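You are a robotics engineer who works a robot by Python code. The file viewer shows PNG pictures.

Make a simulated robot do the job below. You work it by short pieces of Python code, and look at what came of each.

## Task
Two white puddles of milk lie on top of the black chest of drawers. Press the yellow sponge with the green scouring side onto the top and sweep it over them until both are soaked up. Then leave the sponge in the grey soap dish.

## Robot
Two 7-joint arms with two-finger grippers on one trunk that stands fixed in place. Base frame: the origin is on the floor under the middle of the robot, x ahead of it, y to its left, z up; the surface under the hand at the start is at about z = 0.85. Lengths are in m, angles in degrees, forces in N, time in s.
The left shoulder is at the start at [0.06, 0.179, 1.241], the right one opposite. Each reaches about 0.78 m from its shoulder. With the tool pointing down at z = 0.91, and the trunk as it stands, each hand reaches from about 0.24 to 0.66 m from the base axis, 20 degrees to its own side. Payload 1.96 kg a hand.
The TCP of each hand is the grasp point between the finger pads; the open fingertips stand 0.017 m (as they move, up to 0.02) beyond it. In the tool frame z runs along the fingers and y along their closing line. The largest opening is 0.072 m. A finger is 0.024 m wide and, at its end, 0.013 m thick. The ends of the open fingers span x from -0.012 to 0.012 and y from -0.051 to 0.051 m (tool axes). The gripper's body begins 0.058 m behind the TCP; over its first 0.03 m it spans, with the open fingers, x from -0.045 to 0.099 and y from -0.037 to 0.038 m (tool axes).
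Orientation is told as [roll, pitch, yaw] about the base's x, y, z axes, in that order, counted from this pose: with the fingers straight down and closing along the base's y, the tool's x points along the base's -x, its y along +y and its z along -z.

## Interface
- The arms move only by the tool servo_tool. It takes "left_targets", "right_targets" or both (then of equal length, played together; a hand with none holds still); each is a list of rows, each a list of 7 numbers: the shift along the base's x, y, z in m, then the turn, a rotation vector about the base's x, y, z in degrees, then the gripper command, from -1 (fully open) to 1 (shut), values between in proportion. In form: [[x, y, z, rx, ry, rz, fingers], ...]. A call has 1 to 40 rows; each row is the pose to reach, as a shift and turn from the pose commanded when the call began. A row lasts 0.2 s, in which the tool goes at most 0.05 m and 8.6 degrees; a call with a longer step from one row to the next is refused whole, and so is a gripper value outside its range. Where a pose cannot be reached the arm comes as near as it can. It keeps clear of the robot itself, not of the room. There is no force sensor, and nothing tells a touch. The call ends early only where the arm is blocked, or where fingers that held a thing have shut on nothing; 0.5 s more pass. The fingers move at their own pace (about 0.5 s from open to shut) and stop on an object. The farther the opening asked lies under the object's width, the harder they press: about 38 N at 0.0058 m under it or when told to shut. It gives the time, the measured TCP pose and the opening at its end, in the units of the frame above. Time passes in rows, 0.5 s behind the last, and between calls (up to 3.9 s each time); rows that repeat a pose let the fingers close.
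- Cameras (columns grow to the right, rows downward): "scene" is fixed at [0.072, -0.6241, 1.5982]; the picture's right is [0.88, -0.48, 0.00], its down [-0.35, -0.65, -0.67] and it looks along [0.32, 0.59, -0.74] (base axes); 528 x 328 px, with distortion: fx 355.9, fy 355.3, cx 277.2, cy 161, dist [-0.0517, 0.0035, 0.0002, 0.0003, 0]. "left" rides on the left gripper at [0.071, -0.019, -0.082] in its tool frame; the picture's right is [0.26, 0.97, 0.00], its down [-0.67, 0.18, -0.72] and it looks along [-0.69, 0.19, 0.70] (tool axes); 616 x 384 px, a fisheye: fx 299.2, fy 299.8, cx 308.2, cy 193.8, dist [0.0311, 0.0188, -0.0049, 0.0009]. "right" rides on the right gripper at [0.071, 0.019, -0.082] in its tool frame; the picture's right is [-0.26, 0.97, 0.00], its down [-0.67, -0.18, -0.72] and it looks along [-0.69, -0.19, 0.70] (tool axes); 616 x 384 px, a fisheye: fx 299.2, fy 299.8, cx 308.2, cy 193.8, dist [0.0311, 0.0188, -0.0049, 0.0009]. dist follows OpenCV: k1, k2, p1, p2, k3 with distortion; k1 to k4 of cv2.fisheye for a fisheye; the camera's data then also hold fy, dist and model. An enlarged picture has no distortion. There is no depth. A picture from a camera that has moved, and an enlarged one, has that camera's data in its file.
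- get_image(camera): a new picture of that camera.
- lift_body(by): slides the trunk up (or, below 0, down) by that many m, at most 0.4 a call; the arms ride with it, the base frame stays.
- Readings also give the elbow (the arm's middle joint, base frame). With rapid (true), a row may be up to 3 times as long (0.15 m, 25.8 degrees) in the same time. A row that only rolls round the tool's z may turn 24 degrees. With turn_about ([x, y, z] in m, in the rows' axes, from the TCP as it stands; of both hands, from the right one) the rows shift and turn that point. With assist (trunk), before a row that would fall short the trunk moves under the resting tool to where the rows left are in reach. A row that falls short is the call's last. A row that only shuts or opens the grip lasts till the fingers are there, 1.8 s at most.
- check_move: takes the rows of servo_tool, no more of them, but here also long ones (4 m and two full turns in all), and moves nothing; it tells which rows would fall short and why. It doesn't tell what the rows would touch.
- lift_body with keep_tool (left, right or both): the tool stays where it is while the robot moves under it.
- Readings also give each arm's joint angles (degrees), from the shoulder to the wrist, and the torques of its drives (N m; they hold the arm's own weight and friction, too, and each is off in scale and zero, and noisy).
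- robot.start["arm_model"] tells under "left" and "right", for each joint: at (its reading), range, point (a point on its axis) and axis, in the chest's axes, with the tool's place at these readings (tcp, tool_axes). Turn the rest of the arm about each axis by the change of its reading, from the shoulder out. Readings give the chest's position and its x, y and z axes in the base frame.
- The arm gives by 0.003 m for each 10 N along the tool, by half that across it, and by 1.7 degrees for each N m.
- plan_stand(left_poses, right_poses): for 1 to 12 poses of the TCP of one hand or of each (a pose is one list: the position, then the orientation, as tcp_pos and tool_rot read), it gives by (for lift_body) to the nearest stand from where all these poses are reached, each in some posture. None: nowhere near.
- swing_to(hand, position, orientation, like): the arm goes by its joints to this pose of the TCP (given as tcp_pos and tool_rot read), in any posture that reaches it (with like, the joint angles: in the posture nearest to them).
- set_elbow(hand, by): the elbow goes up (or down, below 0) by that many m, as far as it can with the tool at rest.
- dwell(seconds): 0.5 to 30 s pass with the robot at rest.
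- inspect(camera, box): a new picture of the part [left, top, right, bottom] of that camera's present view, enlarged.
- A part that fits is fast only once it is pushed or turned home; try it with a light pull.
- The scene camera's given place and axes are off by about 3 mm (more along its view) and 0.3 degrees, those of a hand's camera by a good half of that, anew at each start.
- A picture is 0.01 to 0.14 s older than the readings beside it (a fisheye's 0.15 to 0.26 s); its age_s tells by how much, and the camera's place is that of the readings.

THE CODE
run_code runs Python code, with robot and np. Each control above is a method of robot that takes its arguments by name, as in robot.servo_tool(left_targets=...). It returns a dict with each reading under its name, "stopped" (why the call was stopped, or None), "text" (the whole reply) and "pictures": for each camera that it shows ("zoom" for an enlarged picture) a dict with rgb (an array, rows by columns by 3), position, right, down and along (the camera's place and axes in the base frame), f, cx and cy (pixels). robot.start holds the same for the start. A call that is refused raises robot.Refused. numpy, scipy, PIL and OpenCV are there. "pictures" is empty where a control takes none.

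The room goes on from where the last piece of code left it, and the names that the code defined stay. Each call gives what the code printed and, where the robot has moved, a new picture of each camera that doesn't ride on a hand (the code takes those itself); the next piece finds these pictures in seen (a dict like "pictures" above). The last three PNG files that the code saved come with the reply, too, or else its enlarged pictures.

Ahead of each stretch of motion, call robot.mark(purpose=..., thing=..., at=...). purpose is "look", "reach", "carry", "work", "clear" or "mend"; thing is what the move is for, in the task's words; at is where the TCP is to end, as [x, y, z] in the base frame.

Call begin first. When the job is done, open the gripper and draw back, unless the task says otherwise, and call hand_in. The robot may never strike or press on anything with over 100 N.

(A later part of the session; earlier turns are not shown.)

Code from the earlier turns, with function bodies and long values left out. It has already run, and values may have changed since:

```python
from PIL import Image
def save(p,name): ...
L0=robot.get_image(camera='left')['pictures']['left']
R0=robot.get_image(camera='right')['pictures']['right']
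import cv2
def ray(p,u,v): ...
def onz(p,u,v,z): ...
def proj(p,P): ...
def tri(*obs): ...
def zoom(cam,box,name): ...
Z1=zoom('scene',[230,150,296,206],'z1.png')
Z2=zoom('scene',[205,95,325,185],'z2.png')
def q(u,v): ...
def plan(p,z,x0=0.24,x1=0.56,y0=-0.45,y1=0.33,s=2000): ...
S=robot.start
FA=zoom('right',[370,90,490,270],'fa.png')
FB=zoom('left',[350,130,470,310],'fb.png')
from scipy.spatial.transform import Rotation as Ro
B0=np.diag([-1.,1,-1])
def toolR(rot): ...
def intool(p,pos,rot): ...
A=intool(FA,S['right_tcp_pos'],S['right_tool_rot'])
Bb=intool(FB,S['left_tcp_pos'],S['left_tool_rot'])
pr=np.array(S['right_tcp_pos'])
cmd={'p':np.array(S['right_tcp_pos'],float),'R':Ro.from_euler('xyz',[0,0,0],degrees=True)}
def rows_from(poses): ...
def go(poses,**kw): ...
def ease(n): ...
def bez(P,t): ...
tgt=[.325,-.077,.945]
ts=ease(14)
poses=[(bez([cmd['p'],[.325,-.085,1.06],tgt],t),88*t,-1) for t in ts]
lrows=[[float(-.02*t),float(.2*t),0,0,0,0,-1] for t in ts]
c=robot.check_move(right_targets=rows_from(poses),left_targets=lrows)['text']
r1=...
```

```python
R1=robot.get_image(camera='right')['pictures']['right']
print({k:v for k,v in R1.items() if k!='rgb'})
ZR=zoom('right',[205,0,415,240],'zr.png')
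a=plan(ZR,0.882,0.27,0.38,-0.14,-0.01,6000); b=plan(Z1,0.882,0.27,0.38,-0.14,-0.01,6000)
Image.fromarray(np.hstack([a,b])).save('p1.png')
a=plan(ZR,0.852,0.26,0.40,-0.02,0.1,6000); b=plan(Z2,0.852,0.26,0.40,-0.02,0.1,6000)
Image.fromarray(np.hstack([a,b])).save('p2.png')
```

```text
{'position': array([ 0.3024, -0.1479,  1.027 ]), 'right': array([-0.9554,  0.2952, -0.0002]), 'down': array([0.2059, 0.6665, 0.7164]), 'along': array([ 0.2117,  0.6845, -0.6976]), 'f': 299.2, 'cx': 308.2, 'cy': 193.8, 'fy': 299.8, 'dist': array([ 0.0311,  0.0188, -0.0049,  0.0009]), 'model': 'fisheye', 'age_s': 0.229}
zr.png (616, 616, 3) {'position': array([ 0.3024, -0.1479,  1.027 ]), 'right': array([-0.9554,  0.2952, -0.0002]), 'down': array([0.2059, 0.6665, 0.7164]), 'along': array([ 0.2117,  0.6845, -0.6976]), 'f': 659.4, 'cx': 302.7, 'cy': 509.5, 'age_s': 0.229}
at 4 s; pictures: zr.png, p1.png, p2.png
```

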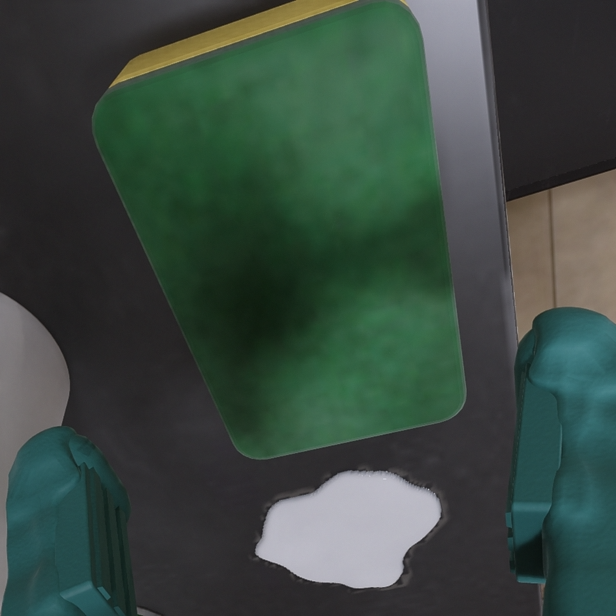

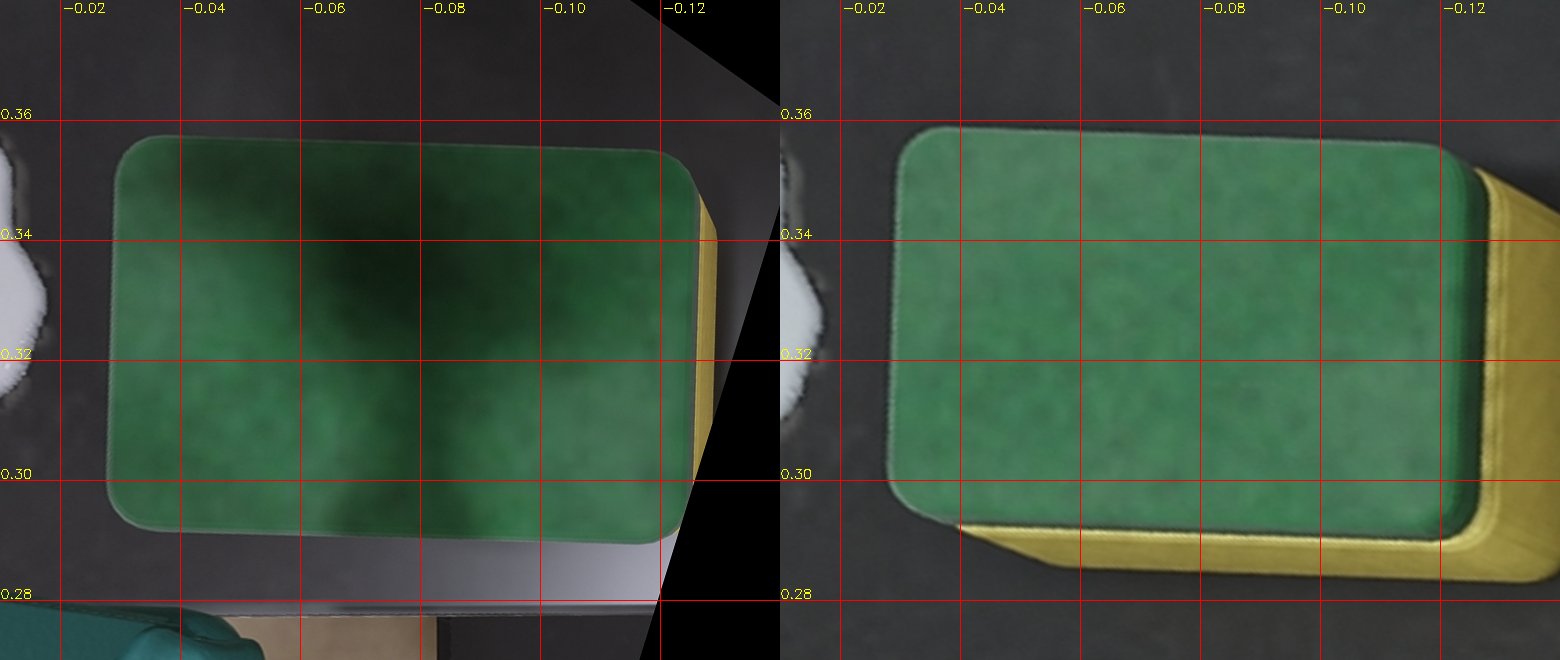

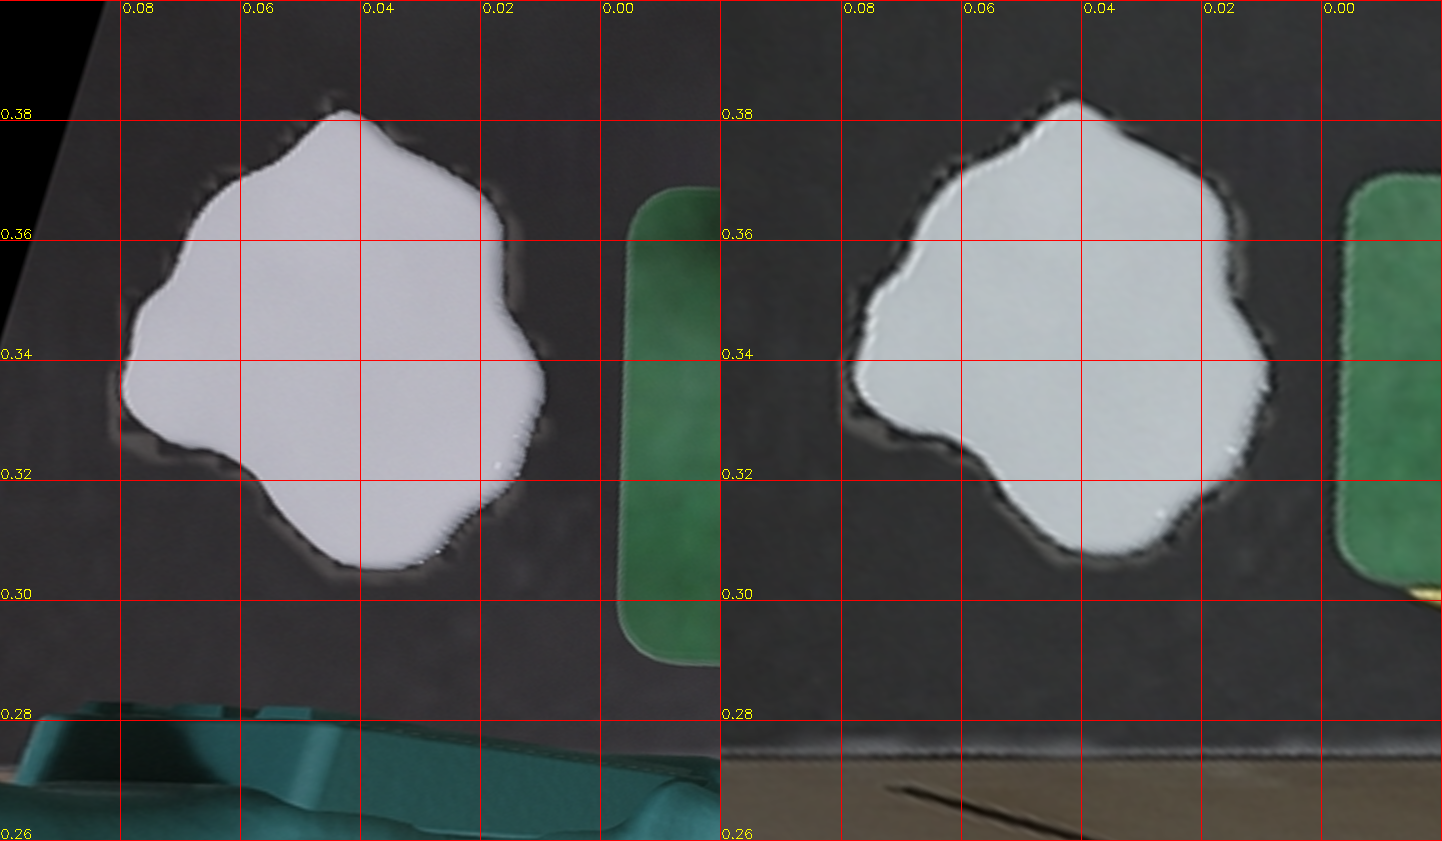

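```python
T=intool(ZR,r1['right_tcp_pos'],r1['right_tool_rot'])
print(T['position'])
for uv in [(506,513),(92,581),(568,308),(62,427)]:
    o,d=ray(T,*uv)
    for x in (0.0075,0.003): print(uv,x,o+d*(x-o[0])/d[0])
Z4=zoom('scene',[225,125,305,205],'z4.png')
im=cv2.resize(Z4['rgb'],None,fx=3,fy=3,interpolation=cv2.INTER_CUBIC)
R=toolR(r1['right_tool_rot']);p=np.array(r1['right_tcp_pos'])
for pt in [(0,0,0),(0.012,.051,.017),(.012,-.051,.017),(-.012,.051,.017),(-.012,-.051,.017),(0.0075,.036,0),(0.0075,-.036,0)]:
    u,v=proj(Z4,p+R@np.array(pt))[0]; cv2.circle(im,(int(u*3+1),int(v*3+1)),4,(255,0,0),-1)
Image.fromarray(im).save('z4.png')
```

```text
[ 0.0707  0.019  -0.0813]
(506, 513) 0.0075 [ 0.0075  0.028  -0.0248]
(506, 513) 0.003 [ 0.003   0.0286 -0.0208]
(92, 581) 0.0075 [ 0.0075 -0.0288 -0.0237]
(92, 581) 0.003 [ 0.003  -0.0322 -0.0196]
(568, 308) 0.0075 [0.0075 0.0466 0.0167]
(568, 308) 0.003 [0.003  0.0486 0.0236]
(62, 427) 0.0075 [ 0.0075 -0.0447  0.016 ]
(62, 427) 0.003 [ 0.003  -0.0492  0.0229]
z4.png (328, 528, 3) {'position': array([ 0.072 , -0.6241,  1.5982]), 'right': array([ 0.8782, -0.4783,  0.    ]), 'down': array([-0.3535, -0.649 , -0.6737]), 'along': array([ 0.3222,  0.5916, -0.739 ]), 'f': 1455.4, 'cx': 313.8, 'cy': 147.7, 'age_s': 0.089}
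at 4 s; pictures: z4.png
```

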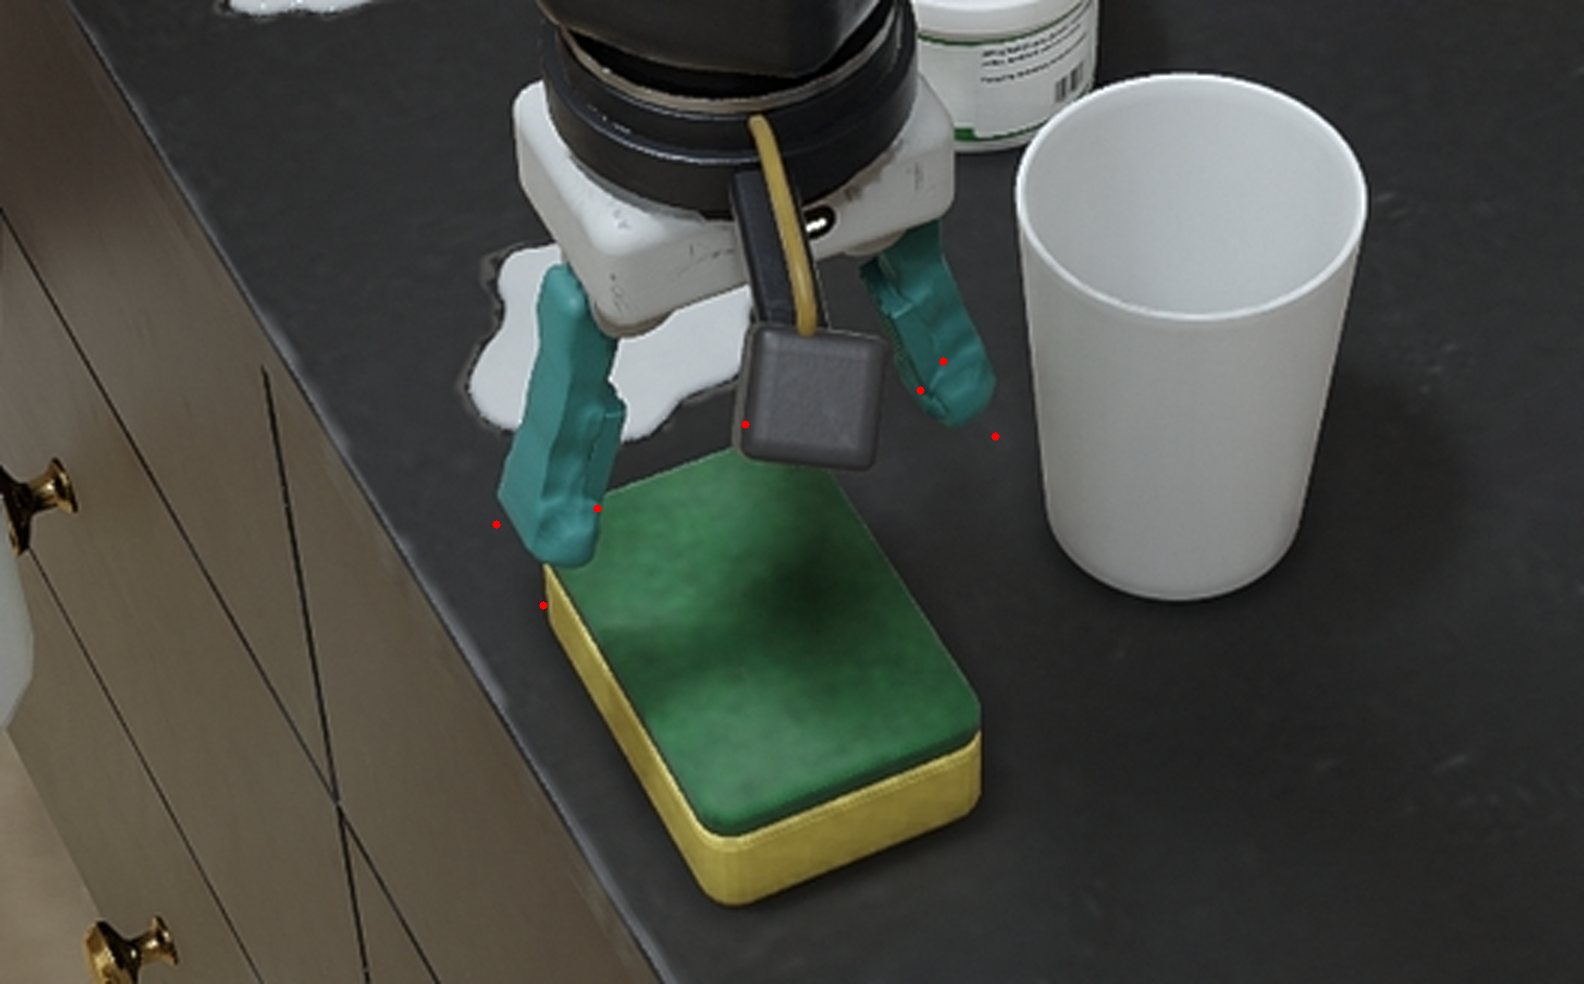

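```python
tgt=np.array([.3245,-.076,.878])
robot.mark(purpose='reach',thing='yellow sponge',at=tgt.tolist())
p0=cmd['p'].copy()
poses=[(p0+(tgt-p0)*t,88+.4*t,-1) for t in ease(6)]+[(tgt,88.4,1)]
r2=go(poses)
R2=robot.get_image(camera='right')['pictures']['right']
Image.fromarray(R2['rgb']).resize((1232,768),Image.LANCZOS).save('r.png')
Z4=zoom('scene',[225,125,305,205],'z4.png')
Image.fromarray(Z4['rgb']).resize((1584,984),Image.BICUBIC).save('z4.png')
```

```text
clock: 8.8
left_tcp_pos: [0.3564, 0.3398, 1.1659]
left_tool_rot: [0.0, 0.1, 0.0]
left_width: 0.0721
left_joint angles: [15.9, 5.7, -13.3, 119.6, 1.5, 54.9, -30.0]
left_joint torques: [0.3, -11.77, -0.3, -4.96, -0.03, 0.02, -0.02]
left_elbow: [0.1163, 0.2007, 1.5055]
right_tcp_pos: [0.3235, -0.0765, 0.8767]
right_tool_rot: [0.0, -0.3, 88.5]
right_width: 0.0137
right_joint angles: [-19.6, 52.4, 1.3, 125.5, -25.3, 2.1, -42.9]
right_joint torques: [-1.34, -9.7, -0.41, -1.26, 0.18, 0.13, 0.03]
right_elbow: [0.2813, -0.0998, 1.3795]
right joints allow a turn about the tool's z of: [310.0, -180.0]
trunk travel left (down, up): [-0.786, 0.204]
chest position: [0.0019, 0.0005, 1.2412]
chest axes: [[1.0, 0.0, -0.0015], [0.0, 1.0, -0.0006], [0.0015, 0.0006, 1.0]]
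stopped None
z4.png (328, 528, 3) {'position': array([ 0.072 , -0.6241,  1.5982]), 'right': array([ 0.8782, -0.4783,  0.    ]), 'down': array([-0.3535, -0.649 , -0.6737]), 'along': array([ 0.3222,  0.5916, -0.739 ]), 'f': 1455.4, 'cx': 313.8, 'cy': 147.7, 'age_s': 0.092}
at 9 s; pictures: scene, r.png, z4.png
```

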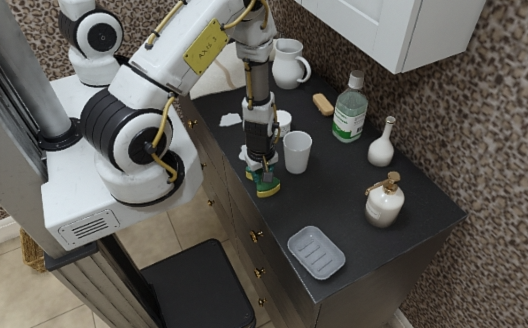

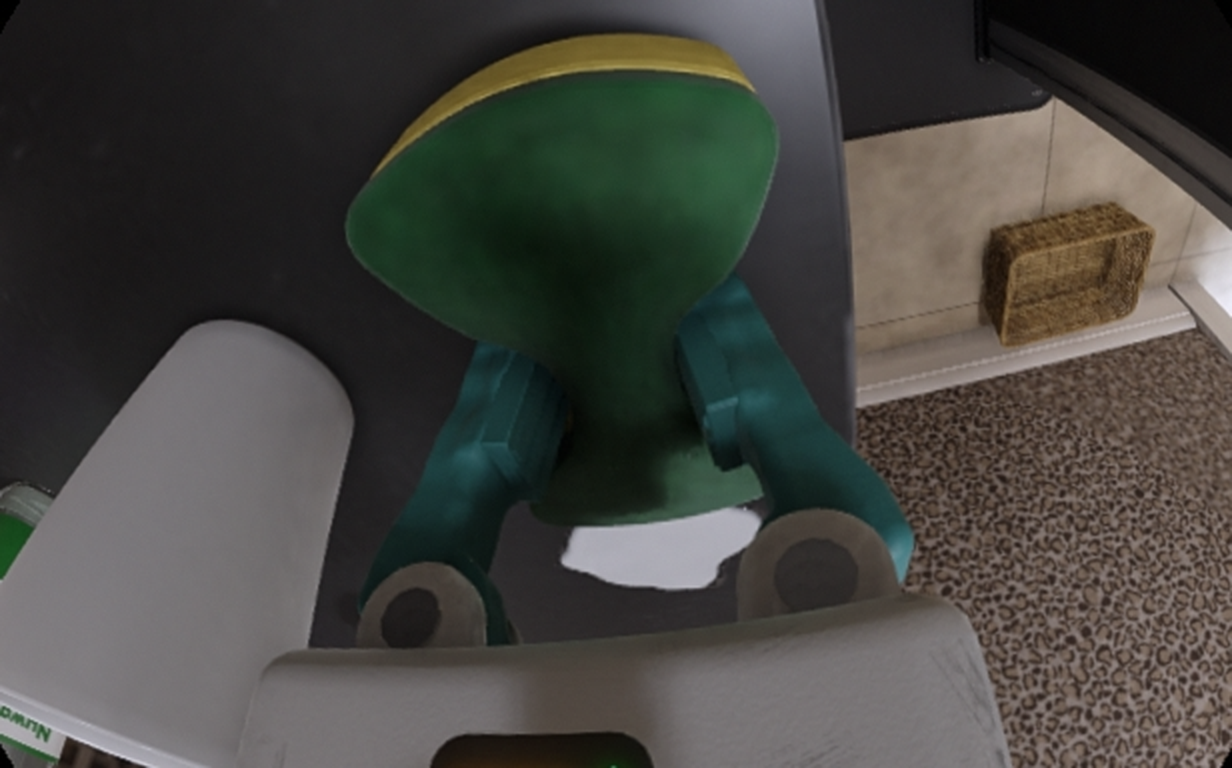

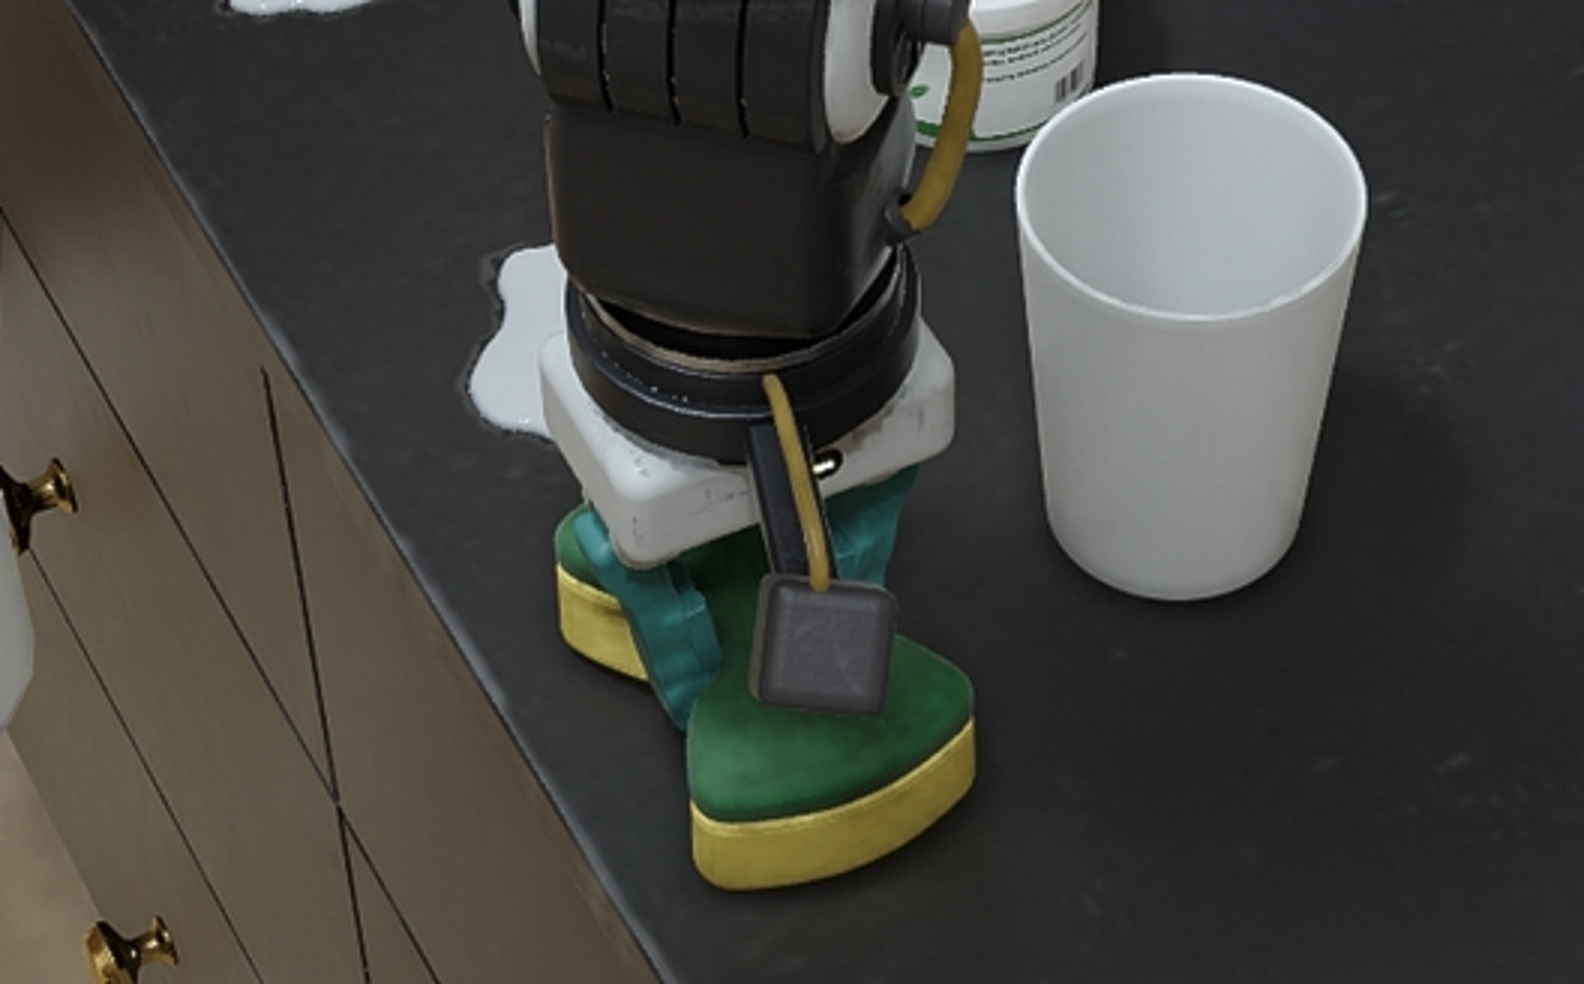

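```python
G=-0.15
zw=0.8762
tgt=np.array([.330,.112,zw])
robot.mark(purpose='work',thing='puddles of milk',at=tgt.tolist())
p0=cmd['p'].copy()
poses=[([.3245,-.075,.877],88.4,G),([.3246,-.072,zw],88.4,G)]
ys=[-.065,-.054,-.04]+list(np.arange(-.026,.102,.014))+[.108,.112]
for y in ys:
    s=min(1,(y+.072)/.06)
    poses.append(([.3246+(.330-.3246)*s,y,zw],88.4,G))
r3=go(poses)
R3=robot.get_image(camera='right')['pictures']['right']
Image.fromarray(R3['rgb']).resize((1232,768),Image.LANCZOS).save('r.png')
Z4=zoom('scene',[205,95,325,185],'z4.png')
Image.fromarray(Z4['rgb']).resize((1584,984),Image.BICUBIC).save('z4.png')
```

```text
clock: 12.7
left_tcp_pos: [0.3563, 0.34, 1.1659]
left_tool_rot: [0.0, 0.1, 0.0]
left_width: 0.0721
left_joint angles: [15.9, 5.7, -13.3, 119.6, 1.5, 54.9, -29.9]
left_joint torques: [0.39, -11.42, -0.15, -4.91, -0.02, 0.03, -0.01]
left_elbow: [0.1163, 0.2007, 1.5055]
right_tcp_pos: [0.3296, 0.1116, 0.878]
right_tool_rot: [0.2, 0.1, 88.5]
right_width: 0.0414
right_joint angles: [-41.0, 60.3, 6.9, 99.0, -16.2, 21.7, -29.0]
right_joint torques: [-1.47, -11.65, 1.02, -3.52, 0.17, -0.26, 0.0]
right_elbow: [0.2468, -0.0106, 1.345]
right joints allow a turn about the tool's z of: [260.0, -180.0]
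trunk travel left (down, up): [-0.786, 0.204]
chest position: [0.0016, 0.001, 1.2412]
chest axes: [[1.0, 0.0, -0.0012], [0.0, 1.0, -0.001], [0.0012, 0.001, 1.0]]
stopped None
z4.png (328, 528, 3) {'position': array([ 0.072 , -0.6241,  1.5982]), 'right': array([ 0.8782, -0.4783,  0.    ]), 'down': array([-0.3535, -0.649 , -0.6737]), 'along': array([ 0.3222,  0.5916, -0.739 ]), 'f': 1290.8, 'cx': 308.5, 'cy': 240.8, 'age_s': 0.078}
at 13 s; pictures: scene, r.png, z4.png
```

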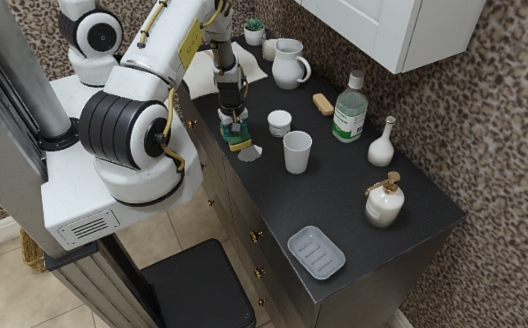

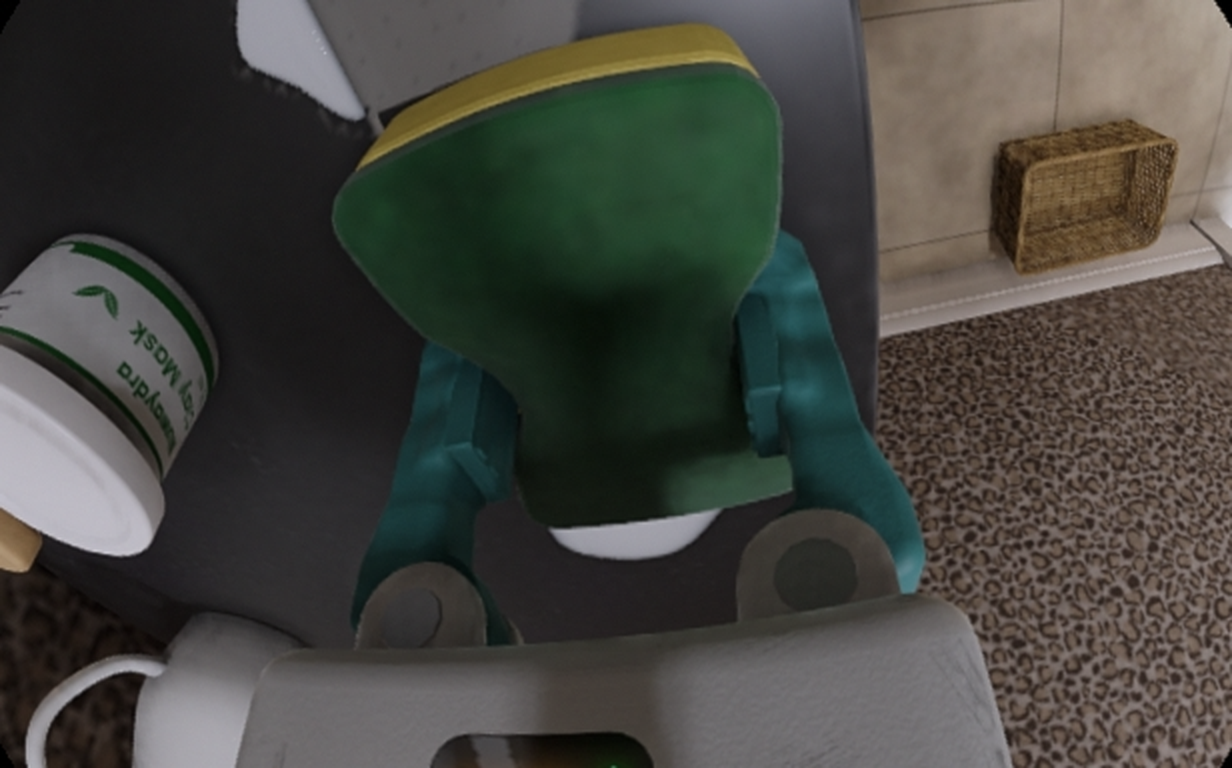

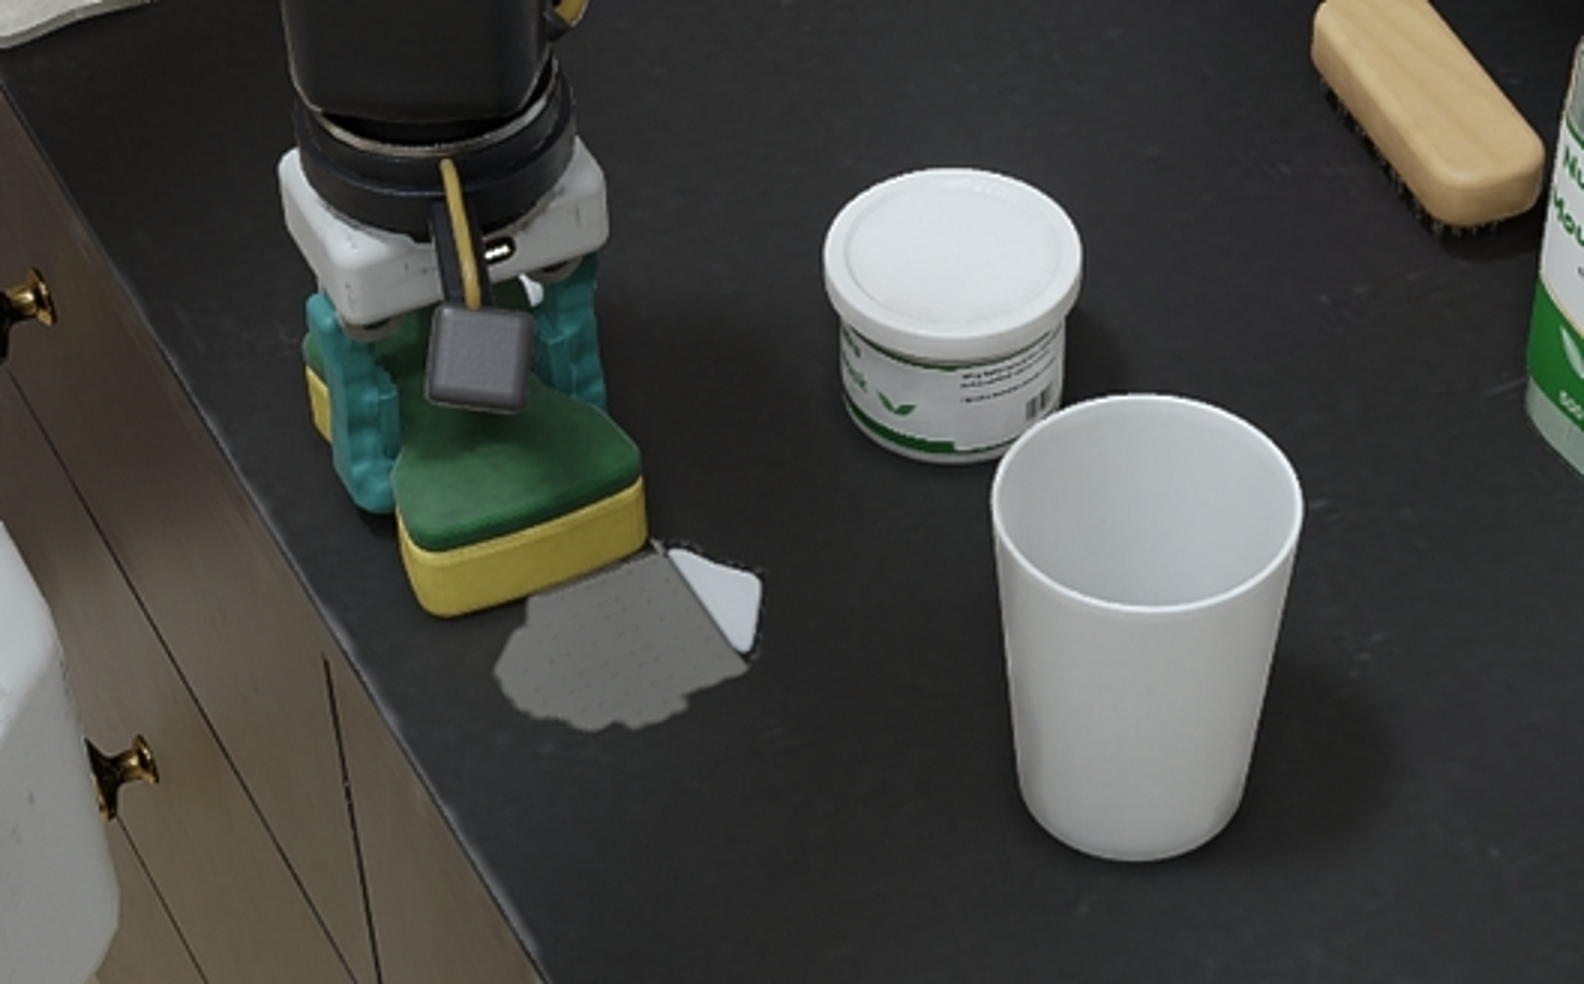

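```python
from scipy.interpolate import PchipInterpolator
def path(W,step=0.015,ramp=3):
    W=np.array(W,float); d=np.r_[0,np.cumsum(np.linalg.norm(np.diff(W[:,:3],axis=0),axis=1))]
    f=PchipInterpolator(d,W); dd=np.linspace(0,d[-1],2000); P=f(dd)
    s=np.r_[0,np.cumsum(np.linalg.norm(np.diff(P[:,:3],axis=0),axis=1))]
    n=int(np.ceil(s[-1]/step))+ramp-1
    w=np.minimum(1,np.minimum(np.arange(1,n+1),np.arange(n,0,-1))/ramp); c=np.cumsum(w)/w.sum()*s[-1]
    return f(np.interp(c,s,dd))
zw=0.875
W=[cmd['p'],[.331,.135,zw],[.331,.225,zw],[.336,.248,zw],[.347,.256,zw],[.358,.248,zw],[.363,.225,zw],[.362,.12,zw],[.361,.035,zw],[.352,.003,zw],[.338,-.02,zw]]
P=path(W,0.014);print(len(P))
poses=[(p,88.4,G) for p in P]
c=robot.check_move(right_targets=rows_from(poses))['text'];print(c)
def look():
    global Rn,Zn
    Rn=robot.get_image(camera='right')['pictures']['right']
    Image.fromarray(Rn['rgb']).resize((1232,768),Image.LANCZOS).save('r.png')
    Zn=robot.inspect(camera='scene',box=[205,95,325,185])['pictures']['zoom']
    Image.fromarray(Zn['rgb']).resize((1584,984),Image.BICUBIC).save('z4.png')
if c.startswith('every'):
    robot.mark(purpose='work',thing='puddles of milk',at=P[-1].tolist())
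    r4=go(poses); look()
```

```text
34
every row is in reach
clock: 20.0
left_tcp_pos: [0.3565, 0.3398, 1.1647]
left_tool_rot: [0.0, 0.1, 0.0]
left_width: 0.0721
left_joint angles: [15.9, 5.7, -13.3, 119.6, 1.5, 54.9, -30.0]
left_joint torques: [0.38, -11.52, -0.06, -4.93, -0.06, 0.05, 0.01]
left_elbow: [0.1163, 0.2007, 1.5055]
right_tcp_pos: [0.3371, -0.0176, 0.8754]
right_tool_rot: [0.2, -0.2, 88.4]
right_width: 0.0414
right_joint angles: [-25.8, 54.5, 4.0, 117.4, -21.2, 8.6, -39.5]
right_joint torques: [-0.33, -9.89, -0.6, -0.52, -0.07, 0.41, -0.07]
right_elbow: [0.2735, -0.0716, 1.3679]
right joints allow a turn about the tool's z of: [290.0, -180.0]
trunk travel left (down, up): [-0.786, 0.204]
chest position: [0.0016, 0.0007, 1.241]
chest axes: [[1.0, 0.0, -0.0014], [0.0, 1.0, -0.0012], [0.0014, 0.0012, 1.0]]
stopped None
at 20 s; pictures: scene, r.png, z4.png
```

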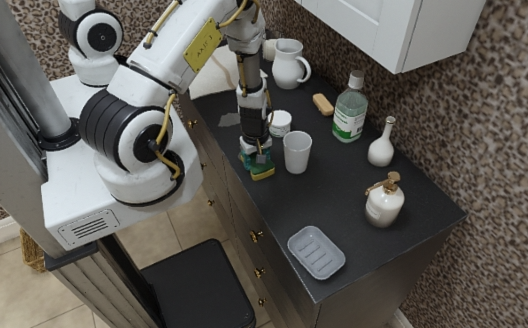

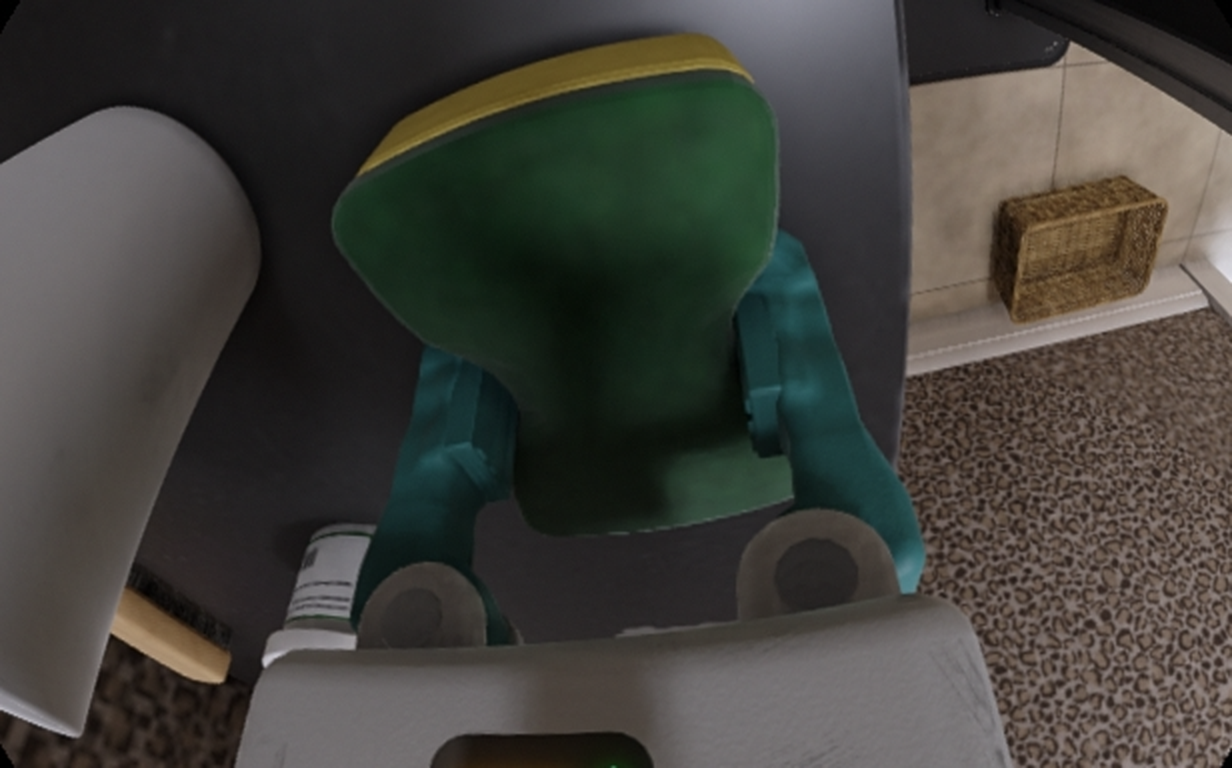

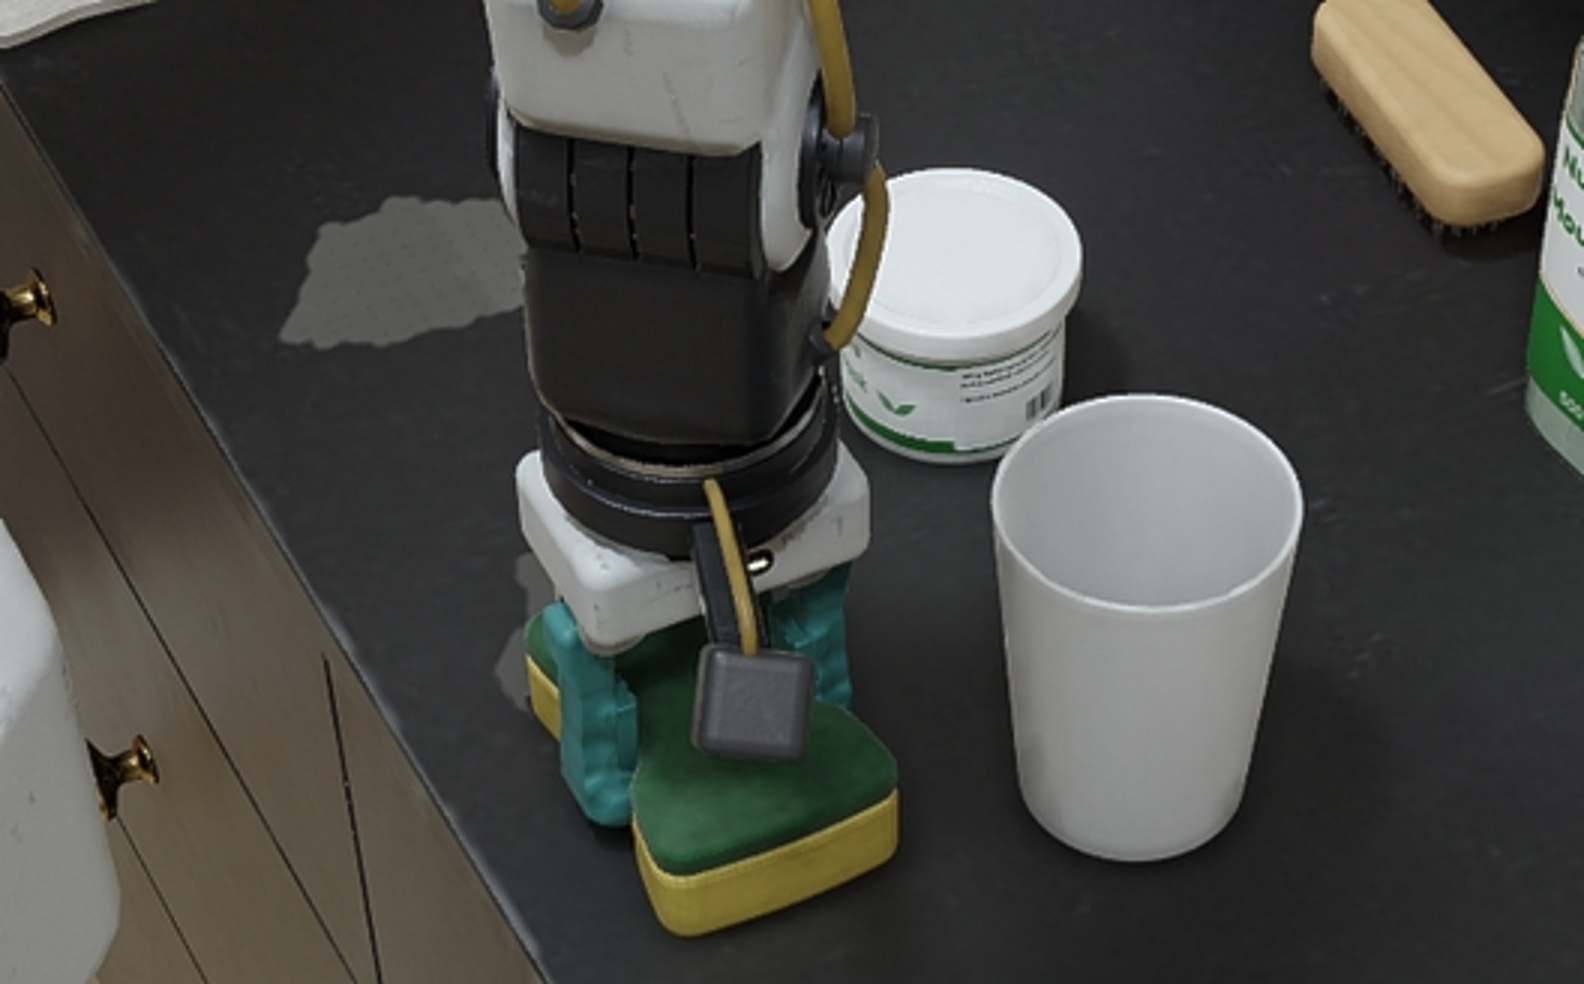

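```python
def px(Z,u,v,r=2):
    u,v=int(u/3),int(v/3); return Z['rgb'][v-r:v+r+1,u-r:u+r+1].reshape(-1,3).mean(0).round(1)
pts={'p1 left':(512,670),'p1 bg':(470,670),'p2 laneA':(320,320),'p2 both':(400,270),'p2 laneB':(490,250),'p2 bg':(400,380)}
rr=robot.inspect(camera='scene',box=[205,95,325,185]);Zm=rr['pictures']['zoom'];print(rr['text'])
for k,uv in pts.items(): print(k,px(Z2,*uv),px(Z4,*uv),px(Zn,*uv),px(Zm,*uv))
Z5=zoom('scene',[205,100,270,165],'z5.png')
Image.fromarray(Z5['rgb']).resize((1584,984),Image.BICUBIC).save('z5.png')
L1=robot.get_image(camera='left')['pictures']['left']
Image.fromarray(L1['rgb']).resize((1232,768),Image.LANCZOS).save('l.png')
```

```text
3.63 times; it has an f, cx and cy of its own
p1 left [147.9 154.1 157. ] [109.3 110.6 107. ] [82.2 83.1 81.3] [82.3 83.3 81.6]
p1 bg [49.6 50.2 50.9] [48.8 49.8 47.9] [51.6 52.5 53.6] [52.1 52.8 53.8]
p2 laneA [183.6 190.6 195. ] [ 70.9 128.2 128.6] [89.2 89.4 87.1] [88.6 89.3 86.5]
p2 both [182.1 189.3 193.2] [121.4 124.5 123.2] [87.9 87.9 84.8] [87.4 88.1 85.4]
p2 laneB [182.2 189.4 193.6] [105.3 105.8  99.8] [94.  94.9 92.2] [94.6 94.8 92.2]
p2 bg [35.  34.2 34.1] [20.1 36.6 25.7] [44.2 44.6 45.2] [44.8 44.8 45.2]
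z5.png (328, 528, 3) {'position': array([ 0.072 , -0.6241,  1.5982]), 'right': array([ 0.8782, -0.4783,  0.    ]), 'down': array([-0.3535, -0.649 , -0.6737]), 'along': array([ 0.3222,  0.5916, -0.739 ]), 'f': 1788.4, 'cx': 464.1, 'cy': 308.2, 'age_s': 0.093}
at 20 s; pictures: z5.png, l.png
```

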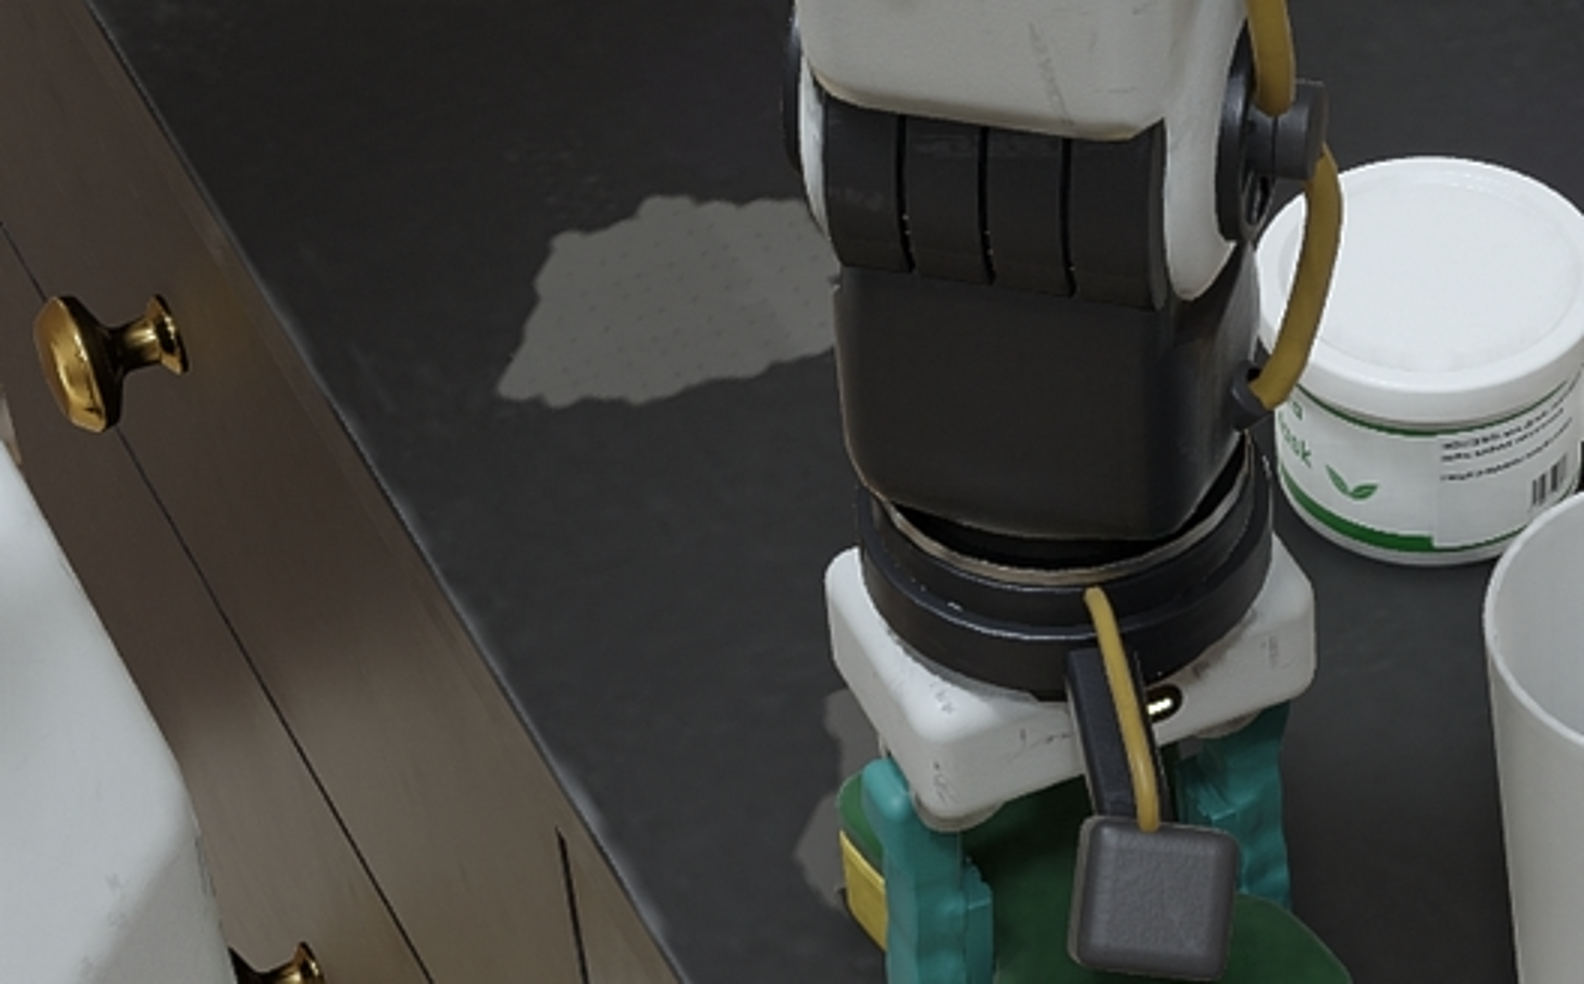

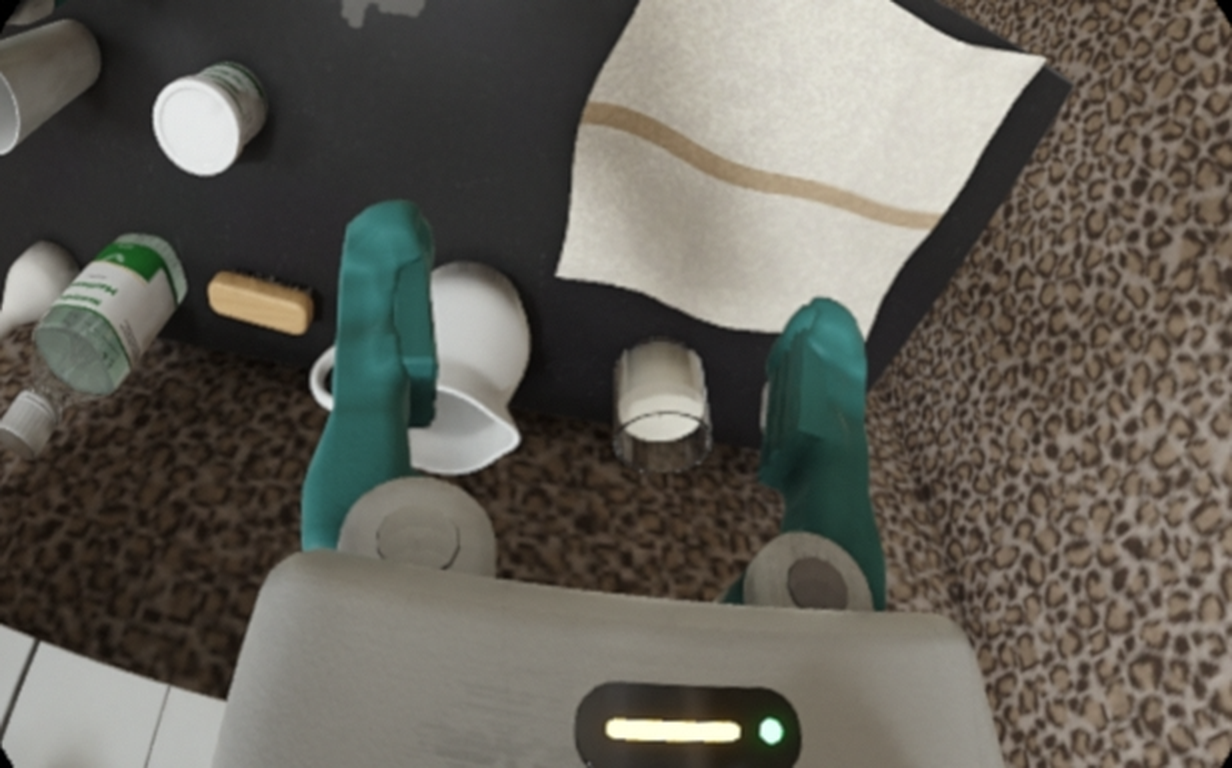

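```python
Z6=zoom('scene',[282,220,352,286],'z6.png')
Image.fromarray(Z6['rgb']).resize((1584,984),Image.BICUBIC).save('z6.png')
Image.fromarray(plan(Z6,0.874,0.27,0.40,-0.41,-0.25,8000)).save('p3.png')
ZL2=zoom('left',[0,0,70,50],'zl.png')
```

```text
z6.png (328, 528, 3) {'position': array([ 0.072 , -0.6241,  1.5982]), 'right': array([ 0.8782, -0.4783,  0.    ]), 'down': array([-0.3535, -0.649 , -0.6737]), 'along': array([ 0.3222,  0.5916, -0.739 ]), 'f': 1743.4, 'cx': 67.4, 'cy': -290.1, 'age_s': 0.093}
zl.png (616, 616, 3) {'position': array([0.2858, 0.3214, 1.2467]), 'right': array([-0.2601,  0.9656, -0.0005]), 'down': array([0.6752, 0.1823, 0.7147]), 'along': array([ 0.6902,  0.1856, -0.6994]), 'f': 411.4, 'cx': 882.2, 'cy': 882.2, 'age_s': 0.175}
at 20 s; pictures: z6.png, p3.png, zl.png
```

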